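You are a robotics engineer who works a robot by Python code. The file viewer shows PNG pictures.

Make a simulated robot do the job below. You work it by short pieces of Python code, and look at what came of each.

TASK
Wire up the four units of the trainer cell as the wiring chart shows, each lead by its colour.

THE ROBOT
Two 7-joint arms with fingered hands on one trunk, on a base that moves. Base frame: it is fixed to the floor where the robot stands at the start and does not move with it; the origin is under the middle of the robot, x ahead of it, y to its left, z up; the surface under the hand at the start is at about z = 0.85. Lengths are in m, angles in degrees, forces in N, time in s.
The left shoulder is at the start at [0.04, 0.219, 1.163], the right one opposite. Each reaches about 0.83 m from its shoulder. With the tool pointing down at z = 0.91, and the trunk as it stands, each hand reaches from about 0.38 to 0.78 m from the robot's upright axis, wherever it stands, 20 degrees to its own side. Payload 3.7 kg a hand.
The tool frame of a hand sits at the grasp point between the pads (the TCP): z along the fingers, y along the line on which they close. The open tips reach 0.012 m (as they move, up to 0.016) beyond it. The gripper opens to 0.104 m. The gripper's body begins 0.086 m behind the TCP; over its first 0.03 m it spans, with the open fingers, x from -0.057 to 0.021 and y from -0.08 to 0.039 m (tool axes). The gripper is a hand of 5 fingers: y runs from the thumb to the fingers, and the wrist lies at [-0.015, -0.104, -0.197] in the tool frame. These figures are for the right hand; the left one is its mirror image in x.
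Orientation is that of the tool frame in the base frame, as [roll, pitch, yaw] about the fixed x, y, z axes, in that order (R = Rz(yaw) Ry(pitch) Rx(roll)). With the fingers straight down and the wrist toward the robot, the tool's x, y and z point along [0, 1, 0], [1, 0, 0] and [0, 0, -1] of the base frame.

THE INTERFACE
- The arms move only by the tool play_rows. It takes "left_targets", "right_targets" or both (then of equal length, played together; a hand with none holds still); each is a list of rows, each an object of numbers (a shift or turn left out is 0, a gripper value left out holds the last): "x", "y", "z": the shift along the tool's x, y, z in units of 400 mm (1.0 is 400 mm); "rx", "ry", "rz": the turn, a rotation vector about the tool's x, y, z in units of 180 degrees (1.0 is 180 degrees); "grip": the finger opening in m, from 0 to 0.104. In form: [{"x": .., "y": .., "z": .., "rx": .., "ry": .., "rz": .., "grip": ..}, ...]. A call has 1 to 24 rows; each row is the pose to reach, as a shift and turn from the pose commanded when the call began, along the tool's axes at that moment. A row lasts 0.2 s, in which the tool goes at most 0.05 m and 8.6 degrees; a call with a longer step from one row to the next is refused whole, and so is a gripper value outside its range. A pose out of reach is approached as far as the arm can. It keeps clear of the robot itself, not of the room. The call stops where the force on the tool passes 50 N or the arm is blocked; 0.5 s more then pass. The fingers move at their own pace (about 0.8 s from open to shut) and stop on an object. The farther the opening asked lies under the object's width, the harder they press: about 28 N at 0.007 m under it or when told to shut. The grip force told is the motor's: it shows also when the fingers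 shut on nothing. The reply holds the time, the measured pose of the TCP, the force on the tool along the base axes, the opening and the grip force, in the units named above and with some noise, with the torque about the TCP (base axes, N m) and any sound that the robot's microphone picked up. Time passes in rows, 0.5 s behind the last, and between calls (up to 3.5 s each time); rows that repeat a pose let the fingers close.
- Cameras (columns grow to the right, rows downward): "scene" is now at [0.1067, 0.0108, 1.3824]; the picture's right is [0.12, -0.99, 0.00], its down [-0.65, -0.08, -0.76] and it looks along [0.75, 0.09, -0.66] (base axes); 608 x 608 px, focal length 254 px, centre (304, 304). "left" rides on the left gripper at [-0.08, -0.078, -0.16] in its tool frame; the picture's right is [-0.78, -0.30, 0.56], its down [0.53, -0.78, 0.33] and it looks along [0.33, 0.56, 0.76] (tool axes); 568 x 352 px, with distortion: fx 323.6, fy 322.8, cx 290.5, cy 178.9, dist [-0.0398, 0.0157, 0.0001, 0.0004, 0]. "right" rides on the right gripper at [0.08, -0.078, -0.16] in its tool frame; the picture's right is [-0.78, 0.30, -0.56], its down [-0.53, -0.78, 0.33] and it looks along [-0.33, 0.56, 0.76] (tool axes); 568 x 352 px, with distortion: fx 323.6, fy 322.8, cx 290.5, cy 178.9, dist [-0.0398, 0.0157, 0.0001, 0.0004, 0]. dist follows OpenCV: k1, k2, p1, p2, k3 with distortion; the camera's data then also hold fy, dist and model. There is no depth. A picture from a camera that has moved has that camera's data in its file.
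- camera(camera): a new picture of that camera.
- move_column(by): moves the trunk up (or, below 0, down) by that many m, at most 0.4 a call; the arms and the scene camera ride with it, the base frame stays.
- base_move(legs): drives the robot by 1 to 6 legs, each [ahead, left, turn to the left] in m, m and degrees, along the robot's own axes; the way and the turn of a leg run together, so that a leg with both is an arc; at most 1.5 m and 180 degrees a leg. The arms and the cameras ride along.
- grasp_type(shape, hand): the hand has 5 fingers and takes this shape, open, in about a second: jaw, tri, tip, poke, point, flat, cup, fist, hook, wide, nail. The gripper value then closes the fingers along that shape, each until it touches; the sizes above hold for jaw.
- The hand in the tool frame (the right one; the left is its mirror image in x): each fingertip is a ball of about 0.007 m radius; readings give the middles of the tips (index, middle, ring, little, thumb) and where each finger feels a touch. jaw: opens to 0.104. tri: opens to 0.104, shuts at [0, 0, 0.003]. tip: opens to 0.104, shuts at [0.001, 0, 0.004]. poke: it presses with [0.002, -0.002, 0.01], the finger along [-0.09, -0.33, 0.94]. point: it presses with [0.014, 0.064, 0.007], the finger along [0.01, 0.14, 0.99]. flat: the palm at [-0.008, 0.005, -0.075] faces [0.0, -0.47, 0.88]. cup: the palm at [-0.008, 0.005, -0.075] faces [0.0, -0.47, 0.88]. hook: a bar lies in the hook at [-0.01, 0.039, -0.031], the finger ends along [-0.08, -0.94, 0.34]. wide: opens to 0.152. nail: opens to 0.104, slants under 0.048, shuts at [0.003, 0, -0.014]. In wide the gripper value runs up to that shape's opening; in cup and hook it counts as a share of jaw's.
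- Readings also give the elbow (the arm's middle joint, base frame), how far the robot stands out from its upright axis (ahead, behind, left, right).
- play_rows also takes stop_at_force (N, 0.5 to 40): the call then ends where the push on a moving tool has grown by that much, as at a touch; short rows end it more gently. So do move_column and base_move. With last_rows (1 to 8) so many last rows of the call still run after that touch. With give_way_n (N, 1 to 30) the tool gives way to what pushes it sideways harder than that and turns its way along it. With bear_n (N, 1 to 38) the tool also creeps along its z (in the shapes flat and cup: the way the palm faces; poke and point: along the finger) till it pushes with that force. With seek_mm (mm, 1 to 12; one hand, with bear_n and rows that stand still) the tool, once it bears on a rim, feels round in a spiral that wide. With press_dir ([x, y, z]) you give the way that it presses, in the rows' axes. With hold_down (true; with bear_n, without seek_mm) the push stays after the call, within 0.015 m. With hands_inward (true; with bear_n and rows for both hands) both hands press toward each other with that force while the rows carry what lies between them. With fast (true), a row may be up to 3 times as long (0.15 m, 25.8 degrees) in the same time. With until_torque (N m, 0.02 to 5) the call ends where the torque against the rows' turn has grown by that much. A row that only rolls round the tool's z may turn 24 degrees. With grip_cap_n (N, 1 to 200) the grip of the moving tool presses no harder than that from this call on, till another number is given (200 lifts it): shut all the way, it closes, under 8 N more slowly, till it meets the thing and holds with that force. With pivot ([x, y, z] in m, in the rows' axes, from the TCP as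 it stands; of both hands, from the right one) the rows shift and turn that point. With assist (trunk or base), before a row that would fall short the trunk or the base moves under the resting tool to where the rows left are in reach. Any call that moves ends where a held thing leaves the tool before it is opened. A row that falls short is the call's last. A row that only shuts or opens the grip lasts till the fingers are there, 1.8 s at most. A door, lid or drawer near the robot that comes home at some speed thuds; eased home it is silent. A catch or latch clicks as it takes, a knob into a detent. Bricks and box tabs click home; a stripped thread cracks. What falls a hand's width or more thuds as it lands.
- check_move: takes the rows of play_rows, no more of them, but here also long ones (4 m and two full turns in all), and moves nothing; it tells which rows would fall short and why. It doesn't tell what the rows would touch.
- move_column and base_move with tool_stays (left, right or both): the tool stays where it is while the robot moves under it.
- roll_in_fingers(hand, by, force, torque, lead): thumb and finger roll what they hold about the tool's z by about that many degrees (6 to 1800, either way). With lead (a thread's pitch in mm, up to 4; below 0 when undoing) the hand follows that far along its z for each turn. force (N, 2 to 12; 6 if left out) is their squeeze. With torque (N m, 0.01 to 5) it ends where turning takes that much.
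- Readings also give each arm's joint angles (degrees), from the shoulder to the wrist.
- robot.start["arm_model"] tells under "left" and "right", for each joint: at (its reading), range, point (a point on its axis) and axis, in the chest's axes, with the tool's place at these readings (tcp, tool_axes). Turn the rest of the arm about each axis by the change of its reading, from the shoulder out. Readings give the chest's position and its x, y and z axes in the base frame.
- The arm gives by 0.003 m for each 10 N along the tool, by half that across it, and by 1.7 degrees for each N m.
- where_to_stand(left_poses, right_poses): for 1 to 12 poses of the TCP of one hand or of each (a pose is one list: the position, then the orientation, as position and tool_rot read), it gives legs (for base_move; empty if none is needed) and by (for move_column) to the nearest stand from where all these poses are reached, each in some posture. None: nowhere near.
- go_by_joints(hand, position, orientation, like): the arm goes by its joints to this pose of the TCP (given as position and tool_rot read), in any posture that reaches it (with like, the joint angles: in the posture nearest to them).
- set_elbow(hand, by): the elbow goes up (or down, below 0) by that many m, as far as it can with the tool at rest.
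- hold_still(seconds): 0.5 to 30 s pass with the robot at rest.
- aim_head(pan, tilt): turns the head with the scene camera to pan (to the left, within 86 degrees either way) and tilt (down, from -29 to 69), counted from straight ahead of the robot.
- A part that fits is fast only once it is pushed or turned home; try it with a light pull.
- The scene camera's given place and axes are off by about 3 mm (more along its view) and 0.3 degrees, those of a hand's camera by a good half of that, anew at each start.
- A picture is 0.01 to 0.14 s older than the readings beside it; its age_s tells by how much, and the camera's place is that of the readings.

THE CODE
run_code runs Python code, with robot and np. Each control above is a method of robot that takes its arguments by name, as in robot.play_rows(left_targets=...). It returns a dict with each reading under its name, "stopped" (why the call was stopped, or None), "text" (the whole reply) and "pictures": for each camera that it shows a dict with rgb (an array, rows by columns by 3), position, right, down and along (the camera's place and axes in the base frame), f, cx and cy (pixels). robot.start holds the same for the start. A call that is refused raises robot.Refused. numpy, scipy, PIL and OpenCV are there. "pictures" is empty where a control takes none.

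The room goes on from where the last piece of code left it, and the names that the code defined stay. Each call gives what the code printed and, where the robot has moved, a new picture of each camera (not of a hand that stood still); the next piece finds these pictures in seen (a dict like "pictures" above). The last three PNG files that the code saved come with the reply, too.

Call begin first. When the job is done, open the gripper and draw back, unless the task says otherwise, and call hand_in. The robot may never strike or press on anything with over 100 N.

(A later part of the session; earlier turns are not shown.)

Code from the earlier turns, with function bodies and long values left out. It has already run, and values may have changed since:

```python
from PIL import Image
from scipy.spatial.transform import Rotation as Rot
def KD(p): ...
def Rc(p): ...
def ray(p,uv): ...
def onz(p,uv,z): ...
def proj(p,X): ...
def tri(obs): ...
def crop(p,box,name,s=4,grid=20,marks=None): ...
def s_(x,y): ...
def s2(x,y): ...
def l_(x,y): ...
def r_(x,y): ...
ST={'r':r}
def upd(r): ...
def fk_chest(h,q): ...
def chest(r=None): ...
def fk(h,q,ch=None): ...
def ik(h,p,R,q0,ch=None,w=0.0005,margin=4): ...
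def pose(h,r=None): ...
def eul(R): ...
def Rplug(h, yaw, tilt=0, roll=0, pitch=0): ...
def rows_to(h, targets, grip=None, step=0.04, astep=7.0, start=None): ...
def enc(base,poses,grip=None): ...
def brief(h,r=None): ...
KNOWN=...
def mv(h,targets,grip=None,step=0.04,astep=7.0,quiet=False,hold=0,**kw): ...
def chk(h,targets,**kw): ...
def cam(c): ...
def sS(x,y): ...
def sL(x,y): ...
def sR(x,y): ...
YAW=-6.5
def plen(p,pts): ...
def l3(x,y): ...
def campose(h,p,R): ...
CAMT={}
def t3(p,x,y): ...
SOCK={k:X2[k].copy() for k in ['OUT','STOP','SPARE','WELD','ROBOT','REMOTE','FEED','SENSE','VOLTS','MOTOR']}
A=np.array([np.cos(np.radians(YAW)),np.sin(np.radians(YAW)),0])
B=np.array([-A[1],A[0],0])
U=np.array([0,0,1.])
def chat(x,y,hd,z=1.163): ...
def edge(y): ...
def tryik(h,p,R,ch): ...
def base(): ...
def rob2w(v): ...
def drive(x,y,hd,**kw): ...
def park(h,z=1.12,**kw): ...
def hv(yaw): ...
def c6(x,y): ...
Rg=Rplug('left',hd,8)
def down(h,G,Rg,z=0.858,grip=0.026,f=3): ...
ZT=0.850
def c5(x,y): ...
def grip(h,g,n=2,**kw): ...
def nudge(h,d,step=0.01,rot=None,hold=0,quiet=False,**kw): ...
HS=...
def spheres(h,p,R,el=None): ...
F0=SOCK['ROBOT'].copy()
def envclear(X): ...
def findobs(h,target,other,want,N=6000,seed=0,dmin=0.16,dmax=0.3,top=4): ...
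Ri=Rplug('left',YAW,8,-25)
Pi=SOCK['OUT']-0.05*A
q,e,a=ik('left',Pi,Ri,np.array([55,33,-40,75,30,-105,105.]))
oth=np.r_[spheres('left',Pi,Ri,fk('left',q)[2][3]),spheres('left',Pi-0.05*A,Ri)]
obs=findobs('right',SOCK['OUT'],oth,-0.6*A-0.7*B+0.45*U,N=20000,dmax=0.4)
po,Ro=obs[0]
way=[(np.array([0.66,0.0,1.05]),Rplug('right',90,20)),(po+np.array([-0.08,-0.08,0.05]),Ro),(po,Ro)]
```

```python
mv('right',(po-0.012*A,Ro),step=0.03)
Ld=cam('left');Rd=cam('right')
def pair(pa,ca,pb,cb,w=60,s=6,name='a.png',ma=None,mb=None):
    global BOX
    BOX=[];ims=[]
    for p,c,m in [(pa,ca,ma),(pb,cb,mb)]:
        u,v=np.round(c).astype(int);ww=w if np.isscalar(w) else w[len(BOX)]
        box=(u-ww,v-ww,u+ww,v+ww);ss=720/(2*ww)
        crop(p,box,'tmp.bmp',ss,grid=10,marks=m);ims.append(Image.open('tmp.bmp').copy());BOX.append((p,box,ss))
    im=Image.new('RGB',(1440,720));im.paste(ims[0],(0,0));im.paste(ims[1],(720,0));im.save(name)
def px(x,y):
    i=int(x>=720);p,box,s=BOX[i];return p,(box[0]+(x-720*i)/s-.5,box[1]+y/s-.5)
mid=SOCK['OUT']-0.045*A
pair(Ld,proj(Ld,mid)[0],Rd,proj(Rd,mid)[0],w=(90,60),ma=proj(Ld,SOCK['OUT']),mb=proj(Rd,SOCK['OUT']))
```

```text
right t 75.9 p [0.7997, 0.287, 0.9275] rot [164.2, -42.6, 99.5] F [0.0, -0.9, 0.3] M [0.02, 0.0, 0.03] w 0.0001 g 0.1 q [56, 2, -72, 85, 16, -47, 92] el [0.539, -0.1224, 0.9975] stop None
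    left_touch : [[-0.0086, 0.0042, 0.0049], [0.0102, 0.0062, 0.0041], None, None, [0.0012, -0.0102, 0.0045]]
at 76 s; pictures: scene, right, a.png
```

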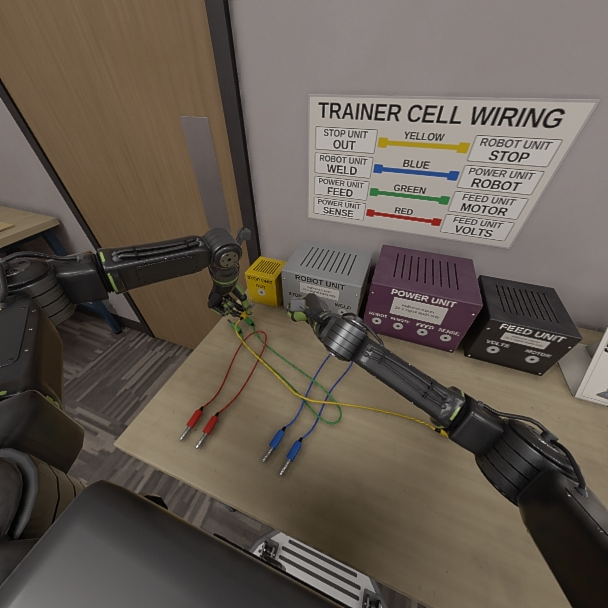

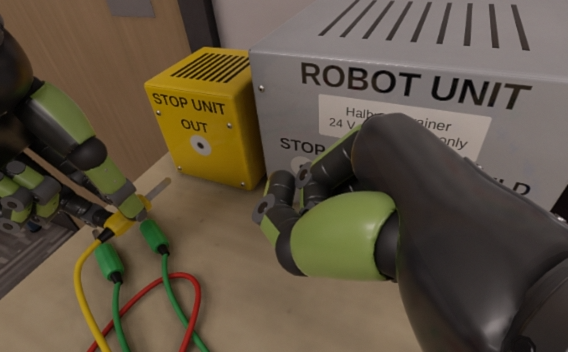

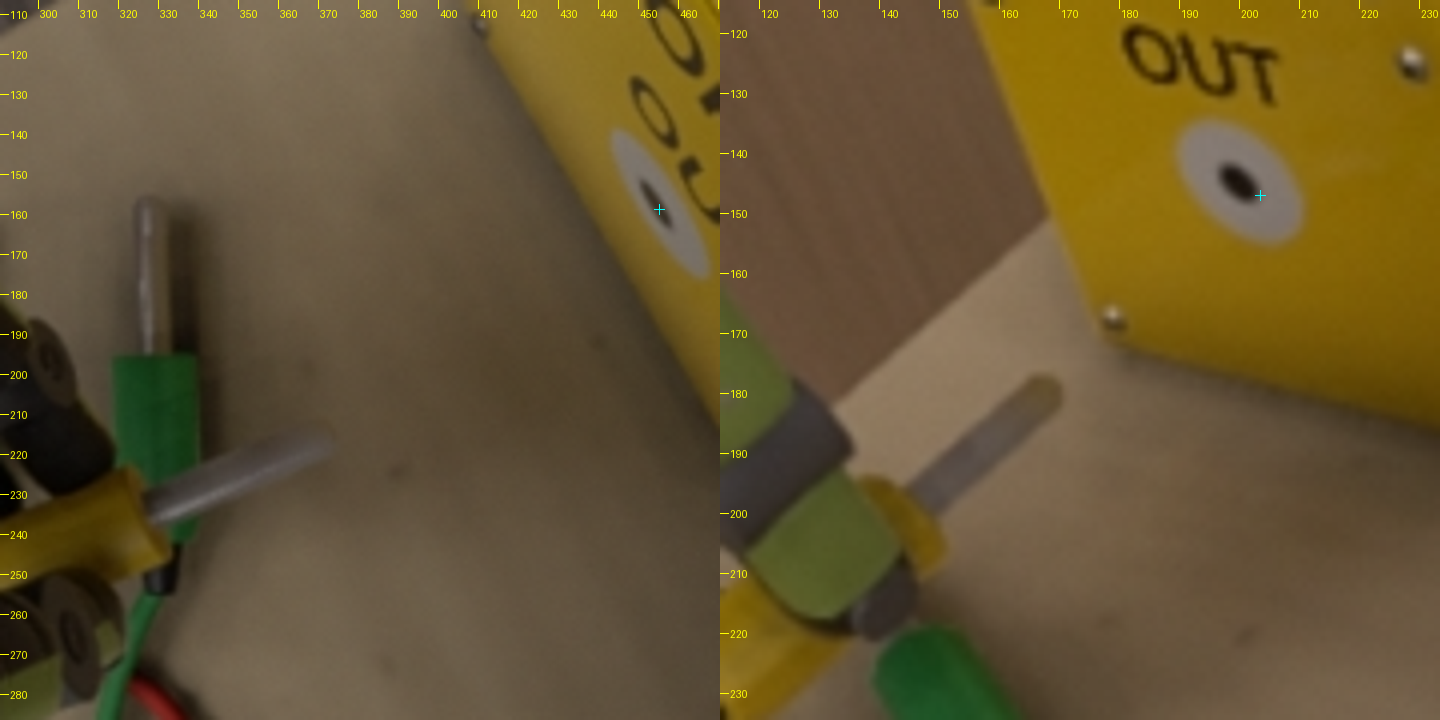

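```python
def axis2(a1,a2,b1,b2):
    n1=np.cross(ray(*a1)[1],ray(*a2)[1]);n2=np.cross(ray(*b1)[1],ray(*b2)[1]);d=np.cross(n1,n2);d/=np.linalg.norm(d)
    return d if d@A>0 else -d
def abu(v): return np.round(np.array([v@A,v@B,v@U])*1000,1)
def angs(d): return round(np.degrees(np.arctan2(d[1],d[0])),1),round(np.degrees(np.arcsin(d[2])),1)
H,e=tri([px(657,203),px(1238,183)]);print('hole',H,e)
Tp,e=tri([px(320,441),px(1043,392)]);print('tip',Tp,e,abu(H-Tp))
d=axis2(px(320,441),px(160,505),px(1043,392),px(922,497));print(d,angs(d))
p,Rr=pose('left');print(Rr.T@(Tp-p),Rr.T@d)
# face direction from the screws
print(tri([px(480,24),px(1113,318)]))
```

```text
hole [0.9081 0.4114 0.9058] [array([-1.8, -0.2]), array([ 0.8, -0.4])]
tip [0.8525 0.4104 0.9084] [array([-2.6, -0.5]), array([ 1.7, -0.6])] [55.1  7.3 -2.6]
[ 0.9799 -0.1987  0.0176] (np.float64(-11.5), np.float64(1.0))
[-0.0417 -0.0061  0.0102] [-0.9825 -0.0872  0.1644]
(array([0.9122, 0.451 , 0.8673]), [array([-1.8, -0.2]), array([ 1. , -0.4])])
at 76 s; pictures: none, as the robot has not moved
```

```python
def align(h,Tp,d,H,gap,**kw):
    p,R=pose(h)
    if d is None: Q=Rot.identity()
    else:
        ax=np.cross(d,A);Q=Rot.from_rotvec(ax/np.linalg.norm(ax)*np.arcsin(np.linalg.norm(ax)))
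    pn=(H-gap*A)+Q.apply(p-Tp)
    return nudge(h,pn-p,rot=np.degrees(Q.as_rotvec()),hold=1,**kw)
def look(H,w=(45,30),back=0.012):
    global Lx,Rx
    Lx=cam('left');Rx=cam('right');m=H-back*A
    pair(Lx,proj(Lx,m)[0],Rx,proj(Rx,m)[0],w=w)
align('left',Tp,d,H,0.010)
look(H,back=0.018,w=(50,35))
```

```text
left t 77.9 p [0.8547, 0.4193, 0.907] rot [-154.7, 6.5, -178.4] F [-0.9, -0.8, -0.7] M [0.0, 0.03, 0.03] w 0.0079 g 20.0 q [88, 52, -94, 79, 76, -86, 127] el [0.5612, 0.5534, 1.1594] stop None
    left_touch : [[-0.0074, 0.0056, 0.0052], [0.0097, 0.0061, 0.0028], None, None, [0.0006, -0.0097, 0.005]]
at 78 s; pictures: scene, left, a.png
```

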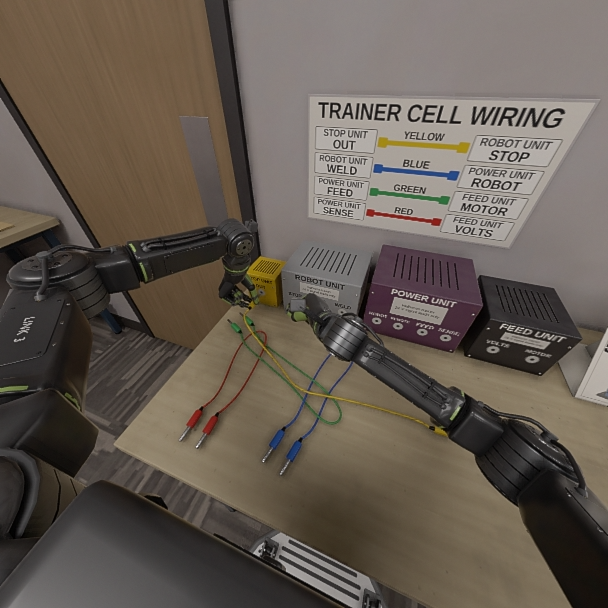

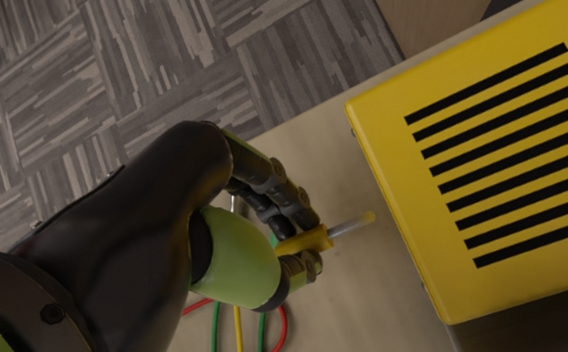

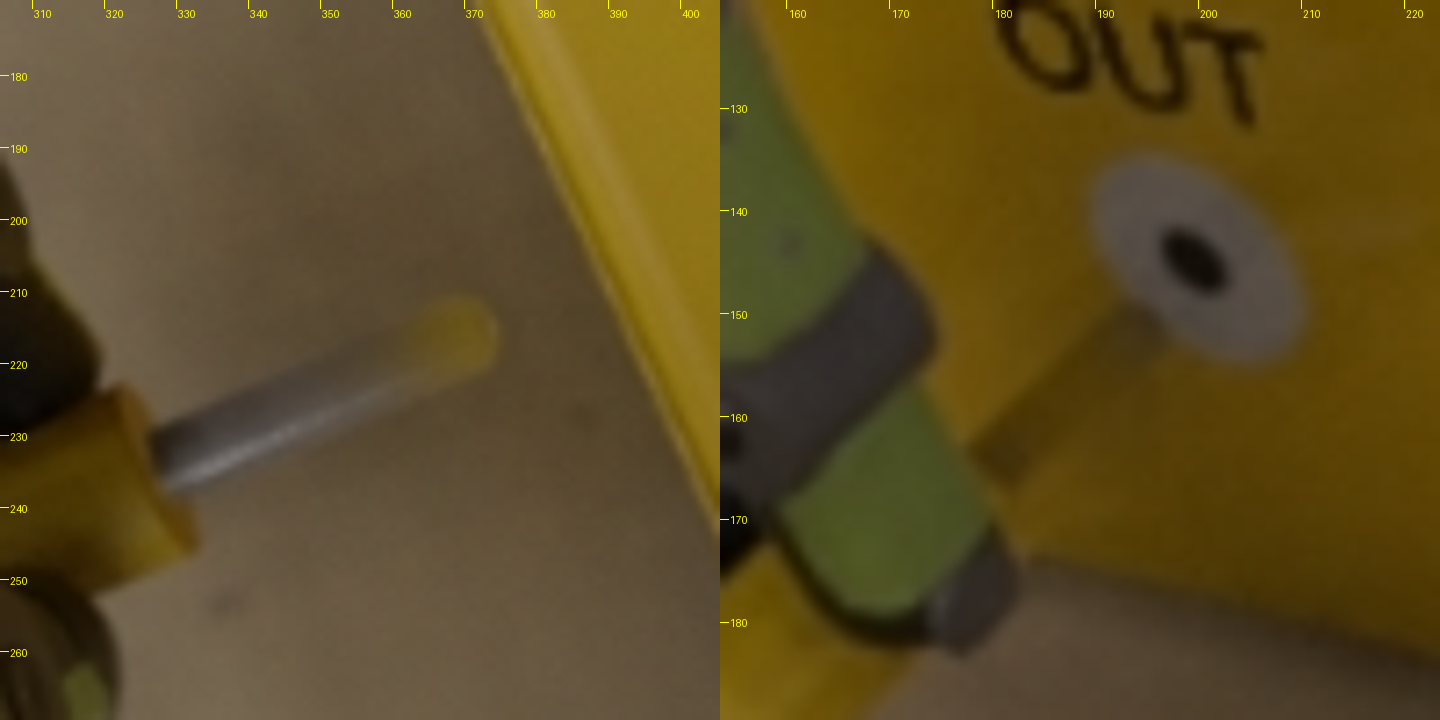

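```python
def onplane(o_,P,n=None):
    n=A if n is None else n
    o,d=ray(*o_);return o+d*((P-o)@n)/(d@n)
Hr=onplane(px(1194,262),H)
for gap in [0.009,0.010,0.011]:
    print(gap,abu(Hr-onplane(px(1135,335),H-gap*A)))
T2,e=tri([px(466,335),px(1135,335)]);print(T2,e,abu(H-T2))
print(angs(axis2(px(466,335),px(170,458),px(1135,335),px(995,465))))
```

```text
0.009 [ 9.  -1.1  2.6]
0.01 [10.  -0.1  1.6]
0.011 [11.   1.   0.7]
[0.8975 0.4122 0.9043] [array([-1.3, -0.5]), array([ 0.8, -0.2])] [10.6  0.5  1.4]
(np.float64(-6.1), np.float64(-0.9))
at 78 s; pictures: none, as the robot has not moved
```

```python
nudge('left',0.0004*B+0.0012*U+0.003*A,hold=1)
p_s=pose('left')[0]
r=nudge('left',0.016*A,step=0.002,stop_at_force=5,hold=2)
print(abu(pose('left')[0]-p_s))
look(H,back=0.01,w=(60,45))
```

```text
left t 78.5 p [0.8583, 0.4188, 0.9083] rot [-154.7, 6.5, -178.4] F [0.1, 0.3, -0.3] M [0.0, -0.01, 0.01] w 0.0079 g 19.6 q [88, 52, -94, 78, 76, -86, 127] el [0.5606, 0.5483, 1.1611] stop None
    left_touch : [[-0.008, 0.0049, 0.0053], [0.0097, 0.0063, 0.0042], None, None, [0.0012, -0.0095, 0.0045]]
left t 80.7 p [0.8738, 0.4177, 0.9082] rot [-154.8, 6.3, -178.3] F [-1.84, 1.0, -0.39] M [0.02, 0.04, 0.07] w 0.0079 g 20.0 q [88, 49, -94, 73, 76, -86, 124] el [0.5702, 0.5375, 1.1611] stop None
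    left_touch : [[-0.0079, 0.0048, 0.0059], [0.0082, 0.0056, 0.003], None, None, [-0.0001, -0.0095, 0.0046]]
[15.5  0.7 -0.1]
at 81 s; pictures: scene, left, a.png
```

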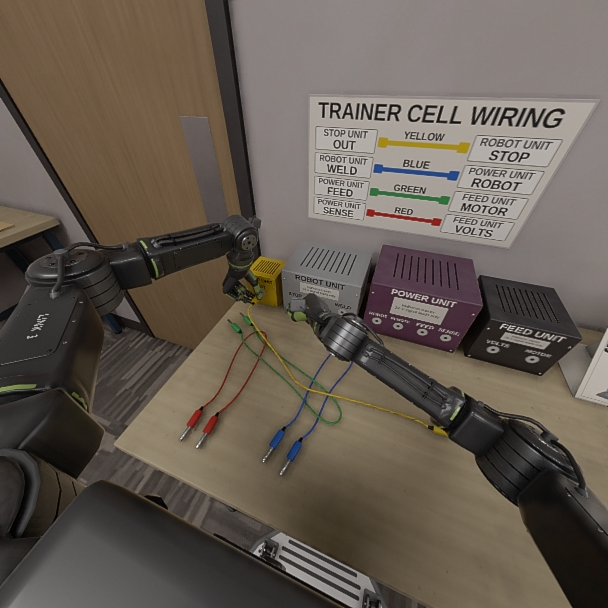

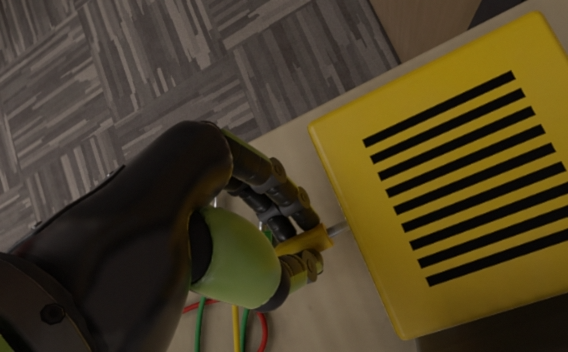

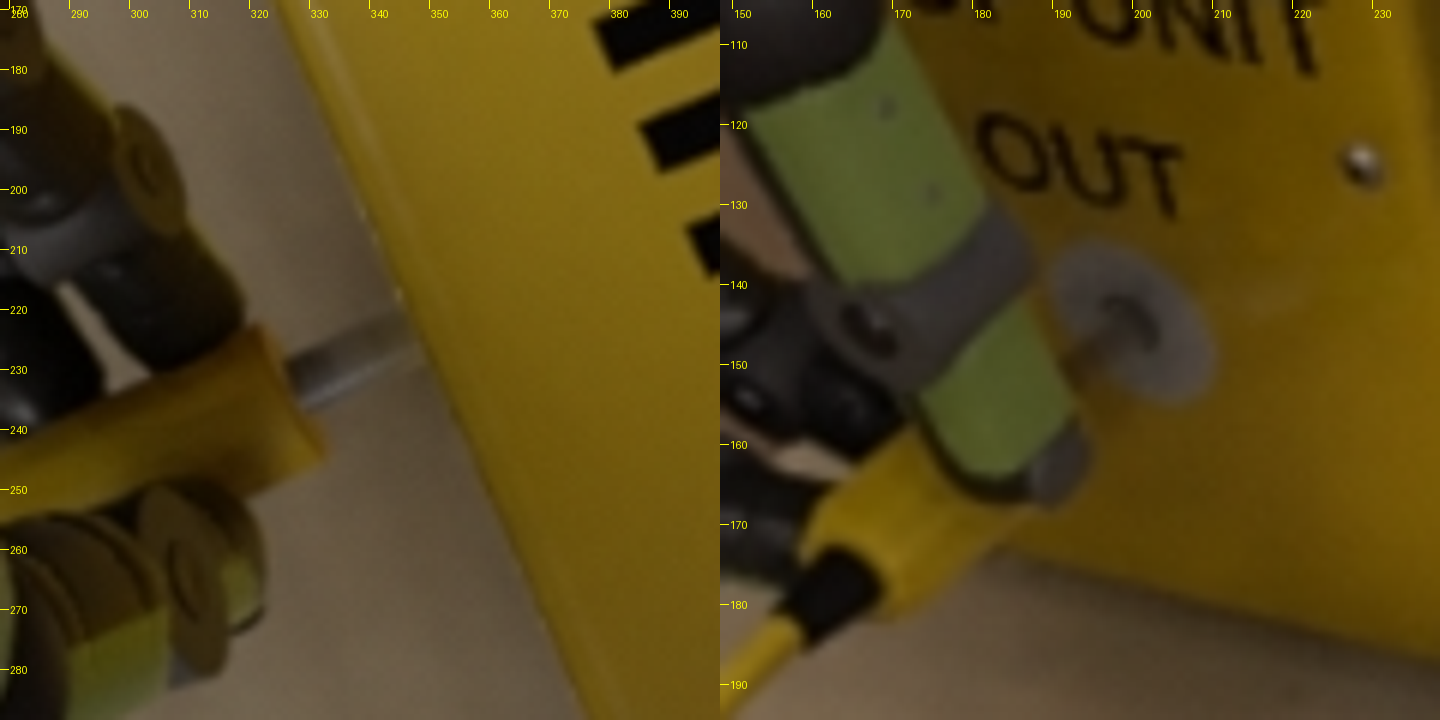

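```python
def push(h,dist,f=10,n=1):
    for i in range(n):
        r=nudge(h,dist*A,step=0.001,stop_at_force=f,hold=2,quiet=True)
        F=np.array(r.get(h+'_mean force',r[h+'_ft_force']))
        print('travel',abu(pose(h)[0]-p_s),'F',abu(F)/1000,'M',r[h+'_moment'],'w',r[h+'_width'],r['stopped'],[ (k,r[k]) for k in r if k not in KNOWN and 'touch' not in k and 'stopped' not in k])
        if r['stopped'] or -F@A>f: break
push('left',0.004,f=8,n=4)
look(H,back=0.01,w=(60,45))
```

```text
travel [16.7  0.5 -0.5] F [-7.0959  2.2109 -0.62  ] M [0.03, 0.04, 0.05] w 0.0079 None []
travel [19.1  1.7 -0.5] F [-10.5222   2.8673  -0.94  ] M [0.04, 0.06, 0.04] w 0.008 None []
at 84 s; pictures: scene, left, a.png
```

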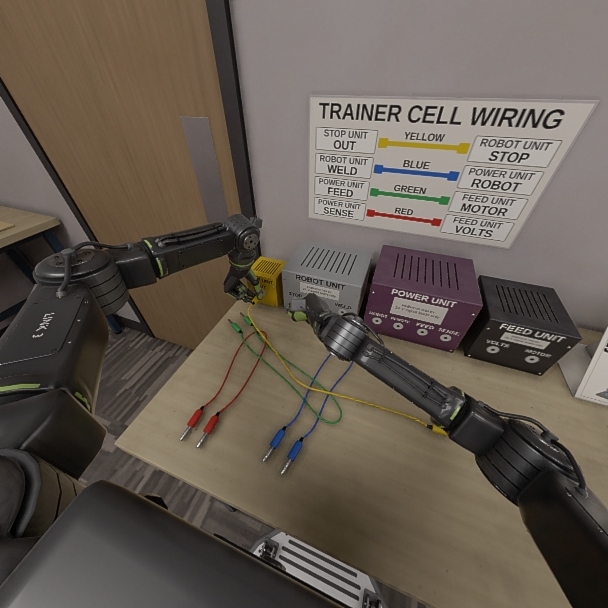

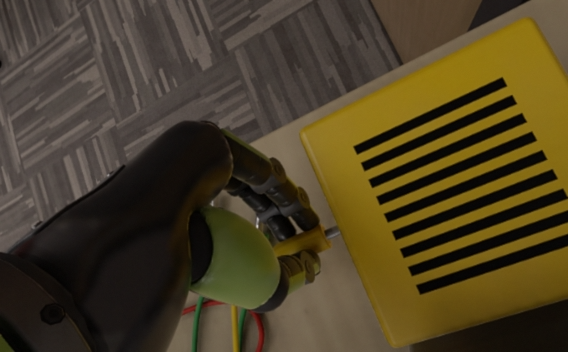

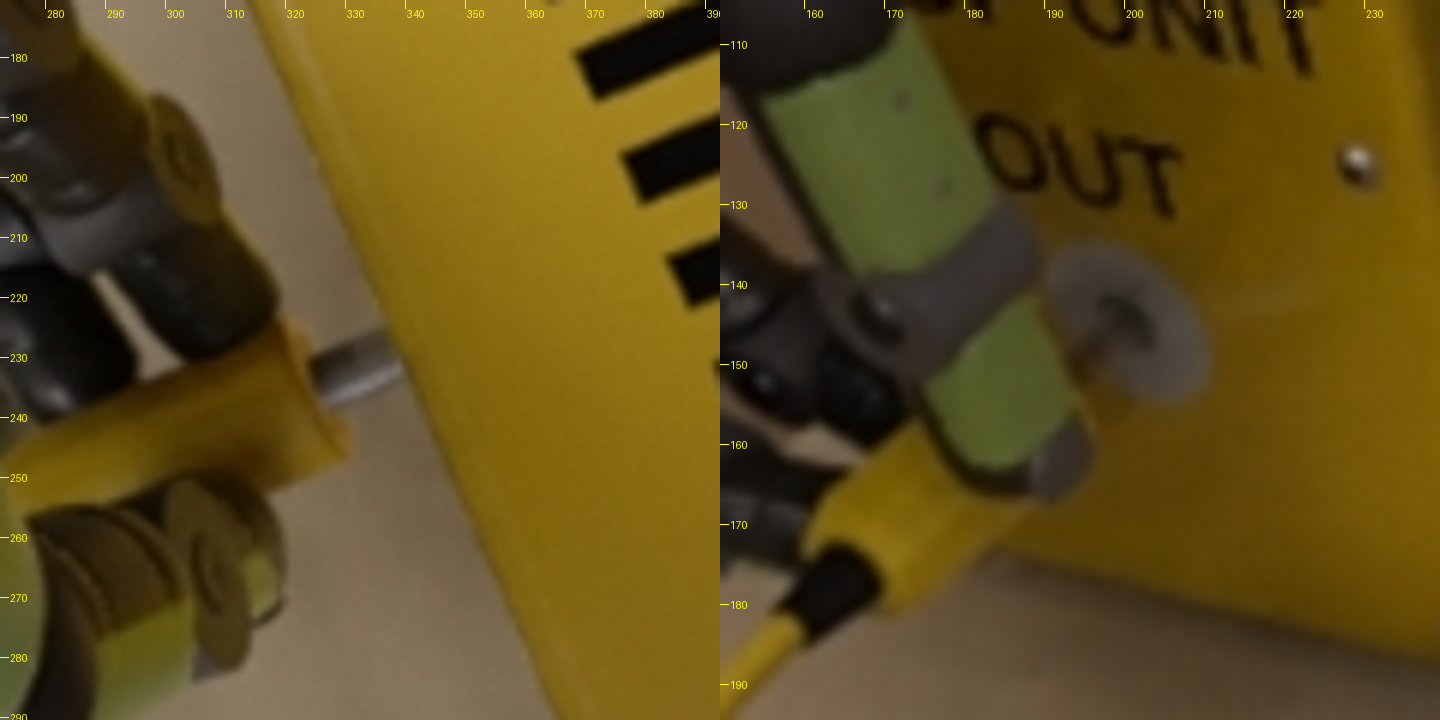

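```python
def FF(h):
    r=upd(robot.hold_still(seconds=0.6));F=np.array(r.get(h+'_mean force',r[h+'_ft_force']));print('travel',abu(pose(h)[0]-p_s),'F',abu(F)/1000,'M',abu(np.array(r[h+'_moment']))/1000,'w',r[h+'_width']);return F
nudge('left',0.001*B-0.0003*U,hold=2,quiet=True);FF('left')
push('left',0.002,f=15,n=3)
look(H,back=0.01,w=(60,45))
```

```text
travel [18.7  2.4 -1.1] F [-9.5674  2.6137 -1.11  ] M [ 0.0111 -0.0088 -0.03  ] w 0.0085
travel [22.   2.5 -0.6] F [-10.205    2.3801  -1.74  ] M [0.02, 0.02, 0.0] w 0.0085 None []
travel [24.1  3.8 -1.7] F [-10.1438   2.1958  -2.11  ] M [0.01, 0.0, 0.0] w 0.0079 None []
travel [24.4  4.  -2.1] F [-10.6237   1.6379  -2.46  ] M [0.03, 0.02, 0.01] w 0.0077 None []
at 88 s; pictures: scene, left, a.png
```

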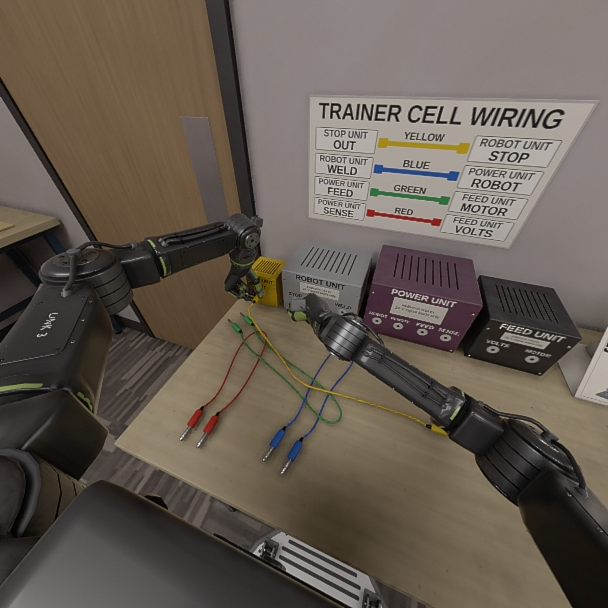

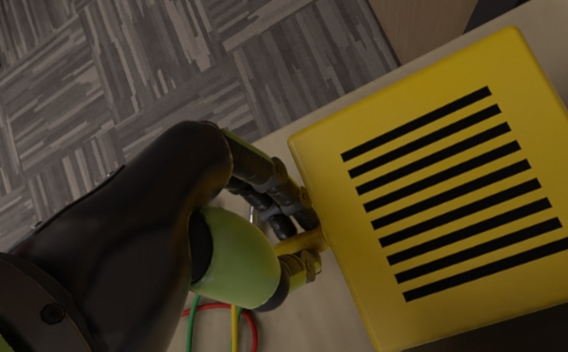

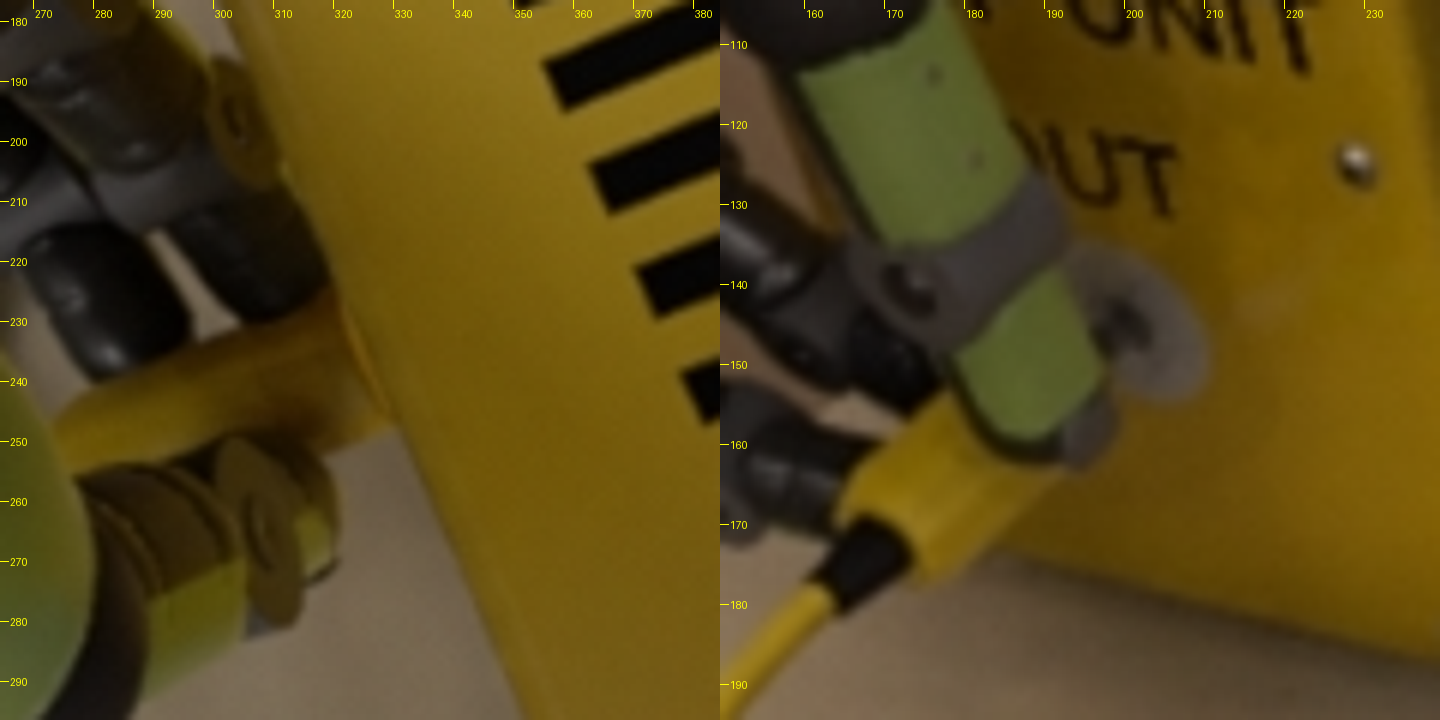

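```python
nudge('left',-0.0005*U,hold=1,quiet=True)
push('left',0.0025,f=15,n=6)
print(ST['r'].get('left_touch'))
look(H,back=0.01,w=(60,45))
```

```text
travel [27.6  3.6 -0.9] F [-12.6749   2.5918  -1.93  ] M [-0.02, 0.01, -0.05] w 0.008 None []
travel [29.5  2.8 -1.9] F [-13.0307   1.4744  -1.8   ] M [0.03, 0.04, -0.04] w 0.0081 None []
travel [32.5  2.9 -2.3] F [-12.2417   1.7052  -1.34  ] M [0.02, -0.01, -0.03] w 0.0081 None []
travel [33.6  2.5 -2. ] F [-12.6195   2.5478  -1.45  ] M [0.03, 0.03, -0.02] w 0.0081 None []
travel [36.7  1.9 -2.8] F [-12.5306   1.944   -1.61  ] M [0.03, 0.03, -0.07] w 0.0081 None [('heard', 'snap')]
travel [37.1  2.  -2.8] F [-17.1805   2.2093  -0.85  ] M [-0.04, 0.01, -0.08] w 0.0081 None []
[[-0.0088, 0.0048, 0.005], [0.0083, 0.0065, 0.004], None, None, [0.0003, -0.0095, 0.0042]]
at 96 s; pictures: scene, left, a.png
```

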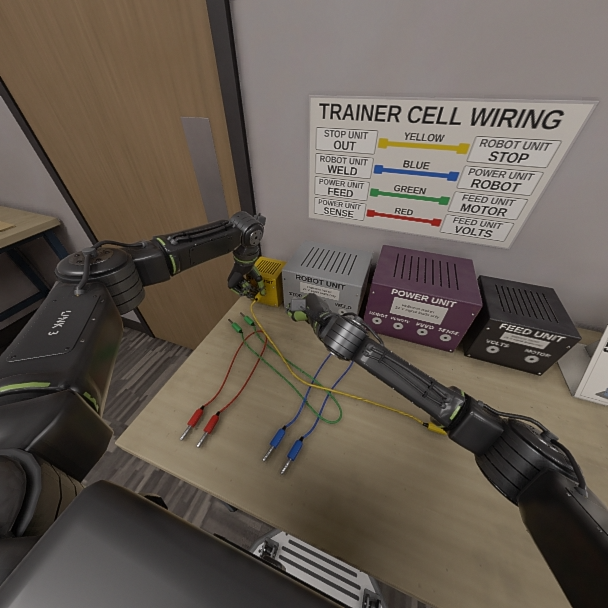

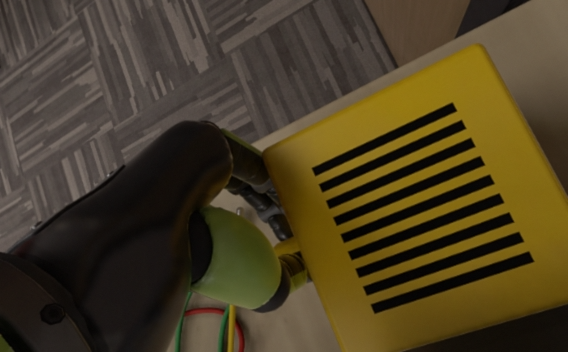

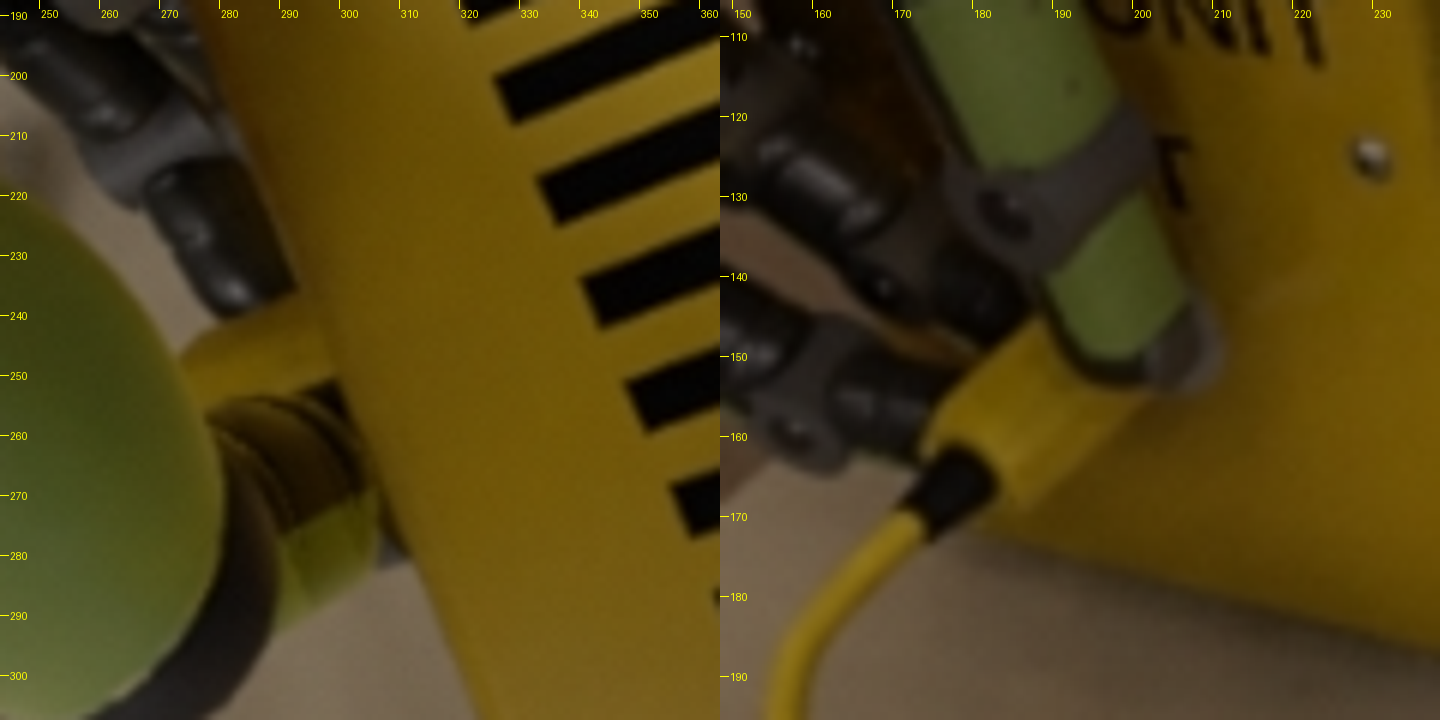

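```python
nudge('left',-0.005*A,step=0.002,hold=2,quiet=True);F=FF('left')
for i in range(4):
    if F@A>1.5: break
    nudge('left',-0.001*A,hold=1,quiet=True);F=FF('left')
nudge('left',0.0008*A,hold=1,quiet=True);F=FF('left')
grip('left',0.032,n=3)
p,Rr=pose('left')
nudge('left',-0.004*A,quiet=True)
nudge('left',-0.012*A-0.035*Rr[:,2],step=0.01,quiet=True)
nudge('left',-0.05*A+0.02*U,step=0.02)
look(H,back=0.015,w=(70,45))
```

```text
travel [36.9  0.6 -2.6] F [-8.1024  3.1832 -2.06  ] M [ 0.0099  0.0011 -0.1   ] w 0.008
travel [36.9  0.5 -2.6] F [-6.4989  3.1546 -2.22  ] M [ 0.0321 -0.0165 -0.04  ] w 0.008
travel [38.9  4.7  2.3] F [-0.5088  4.6422  6.39  ] M [-0.0562 -0.0366  0.01  ] w 0.0076
travel [36.9  3.7  3.8] F [-0.1857  5.605   6.5   ] M [-0.0318 -0.0741 -0.02  ] w 0.0065
travel [36.8  3.6  3.8] F [1.0783 5.3766 6.82  ] M [-0.0065 -0.0309  0.    ] w 0.0065
travel [36.8  3.6  3.8] F [1.2523 5.5273 6.83  ] M [ 0.0454 -0.0452 -0.01  ] w 0.0065
left t 110.3 p [0.8961, 0.4199, 0.9127] rot [-154.9, 6.8, -178.3] F [-0.23, 0.4, -0.11] M [0.03, 0.0, 0.01] w 0.0316 g 0.1 q [86, 45, -92, 65, 75, -84, 121] el [0.5813, 0.52, 1.1619] stop None
   tips [[-0.0092, 0.0239, 0.0036], [0.0089, 0.0232, 0.004]] [-0.0003, -0.0234, 0.0037]
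left t 113.0 p [0.8251, 0.4369, 0.9611] rot [-154.8, 6.4, -178.2] F [0.8, 0.3, -0.5] M [0.0, 0.01, 0.04] w 0.0316 g 0.0 q [89, 59, -88, 88, 76, -93, 128] el [0.5334, 0.5778, 1.1748] stop None
at 113 s; pictures: scene, left, a.png
```

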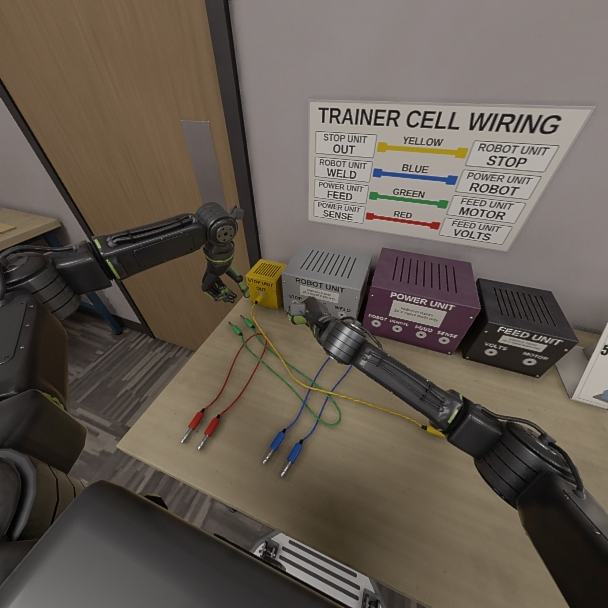

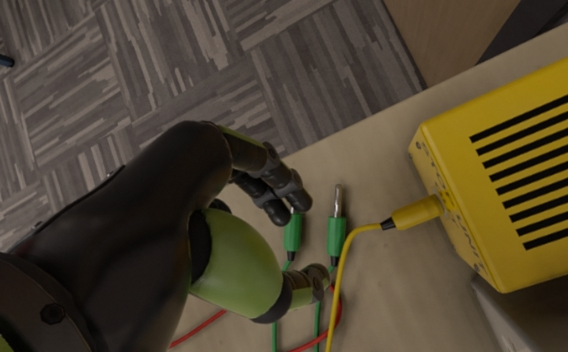

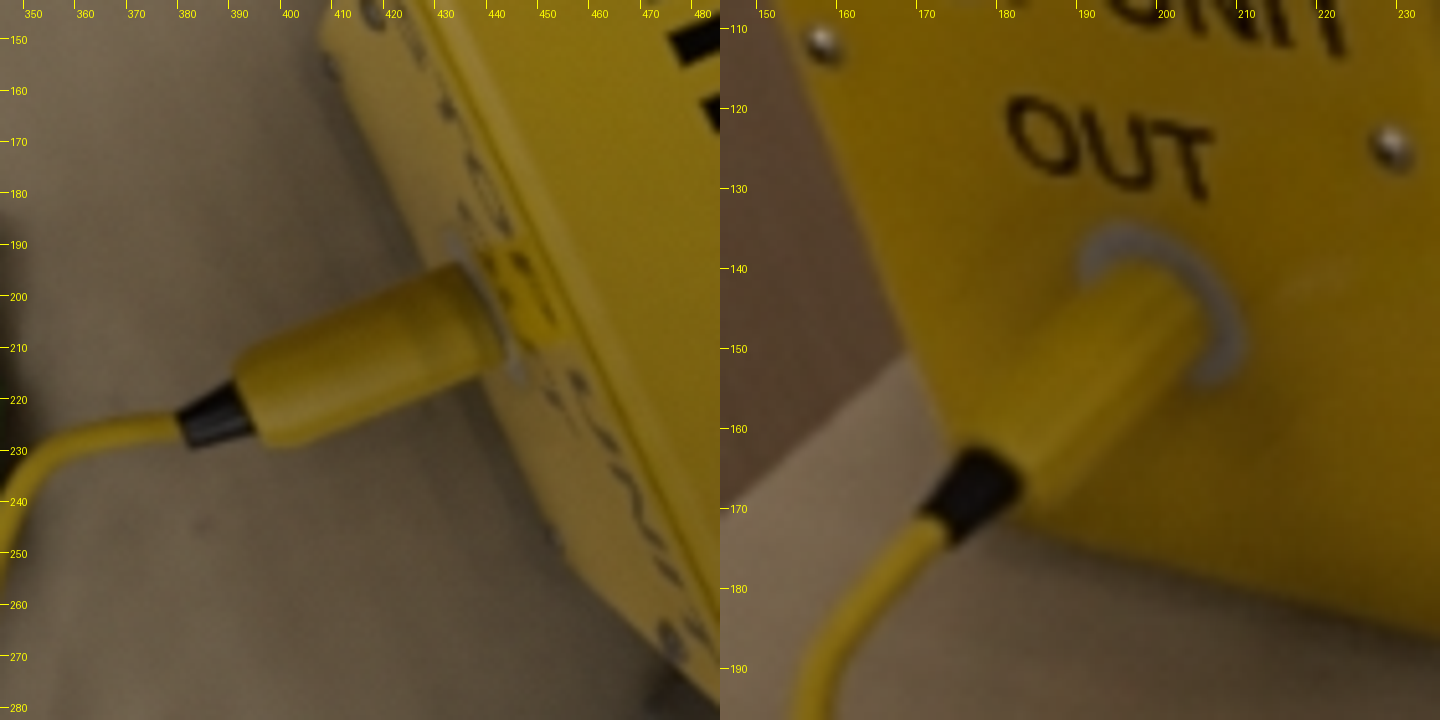

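```python
p,Rr=pose('right')
mv('right',[(p+np.array([-0.06,-0.06,0.07]),Rr),(np.array([0.66,-0.05,1.08]),Rplug('right',90,20)),(np.array([0.62,-0.3,1.12]),Rplug('right',84,0))])
mv('left',[(np.array([0.76,0.38,1.0]),Rplug('left',-20,8,-15)),(np.array([0.68,0.15,1.0]),Rplug('left',-80,8))])
Sx=cam('scene');crop(Sx,(340,360,520,500),'a.png',6,grid=10)
```

```text
right t 117.6 p [0.62, -0.2971, 1.1198] rot [-180.0, -0.1, 84.0] F [0.2, -0.9, -0.2] M [0.02, 0.0, -0.03] w 0.0001 g 0.1 q [73, 86, -44, 120, 83, -85, 32] el [0.2753, -0.4175, 1.1858] stop None
left t 121.4 p [0.6816, 0.1527, 0.9976] rot [-179.8, 7.7, 99.9] F [0.5, -0.4, 0.5] M [0.0, 0.0, 0.02] w 0.0316 g 0.0 q [95, 34, -94, 130, 56, -94, 115] el [0.6078, 0.4688, 1.211] stop None
at 121 s; pictures: scene, right, left, a.png
```

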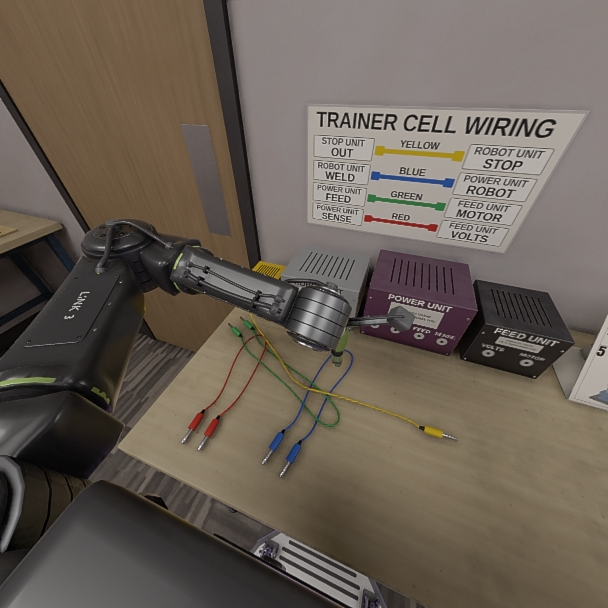

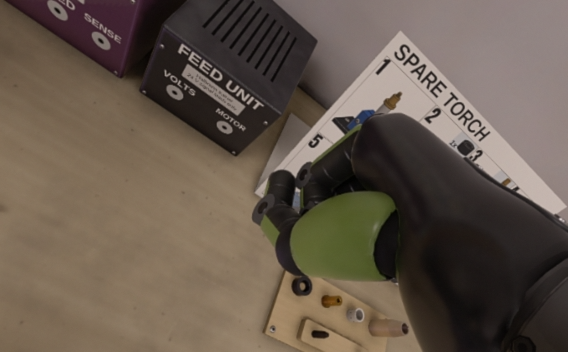

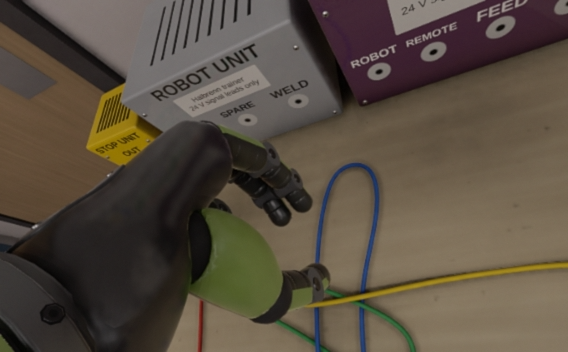

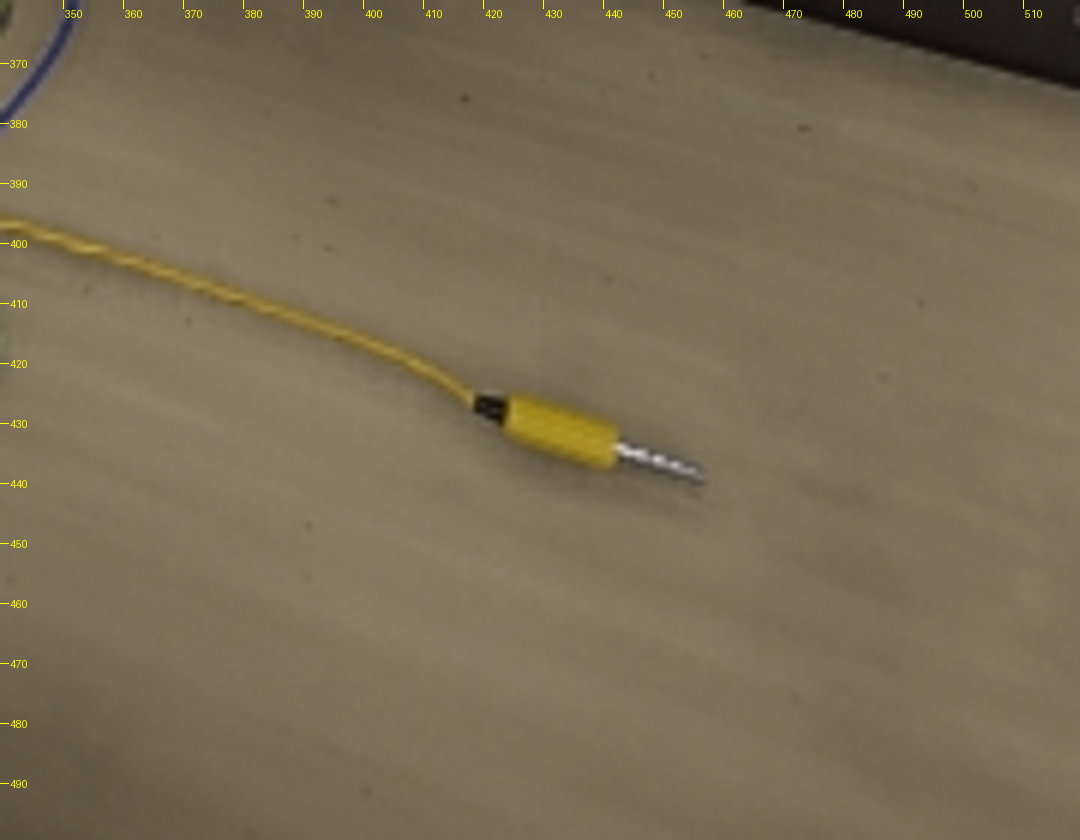

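```python
def one(p,c,w=80,name='a.png',marks=None):
    global BOX1
    u,v=np.round(c).astype(int);box=(u-w,v-w,u+w,v+w);s=900/(2*w)
    crop(p,box,name,s,grid=10,marks=marks);BOX1=(p,box,s)
def p1(x,y):
    p,box,s=BOX1;return p,(box[0]+x/s-.5,box[1]+y/s-.5)
def plugpose(back,tip,front=None):
    b=onz(*back,0.858);t=onz(*tip,0.858);d=t-b;L_=np.linalg.norm(d);d/=L_
    f=b+d*(L_*34/63.) if front is None else onz(*front,0.858)
    hd=np.degrees(np.arctan2(d[1],d[0]));print('front',f,'hd',round(hd,1),'len',round(L_,4));return f,hd
def hover(h,Fp,hd,z=0.905,g=0.028,**kw):
    mv(h,(np.r_[(Fp-0.03*hv(hd))[:2],z],Rplug(h,hd,8)),grip=g,hold=1,**kw)
    c=cam(h);one(c,proj(c,Fp)[0],70,marks=proj(c,[Fp,Fp-0.034*hv(hd),Fp+0.029*hv(hd)]))
Fp,hd=plugpose((Sx,(340+506/6-.5,360+412/6-.5)),(Sx,(340+706/6-.5,360+477/6-.5)))
chk('left',[(np.r_[Fp[:2],0.93],Rplug('left',hd,8)),(np.r_[Fp[:2],0.862],Rplug('left',hd,8))])
mv('left',(np.r_[(Fp-0.03*hv(hd))[:2],0.96],Rplug('left',hd,8)),quiet=True)
hover('left',Fp,hd)
```

```text
front [ 0.631  -0.0834  0.858 ] hd -95.9 len 0.0635
every row is in reach
left fingertips at the last pose, as now bent (base frame): [[0.652, -0.097, 0.861], [0.654, -0.079, 0.859], [0.626, -0.052, 0.916], [0.627, -0.04, 0.92], [0.606, -0.083, 0.861]]
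left t 124.0 p [0.6341, -0.0533, 0.9053] rot [179.8, 8.3, 84.0] F [0.4, 0.2, -0.1] M [0.02, -0.04, -0.01] w 0.029 g 0.0 q [82, -1, -100, 105, 42, -88, 114] el [0.6321, 0.2755, 1.1404] stop None
at 124 s; pictures: scene, left, a.png
```

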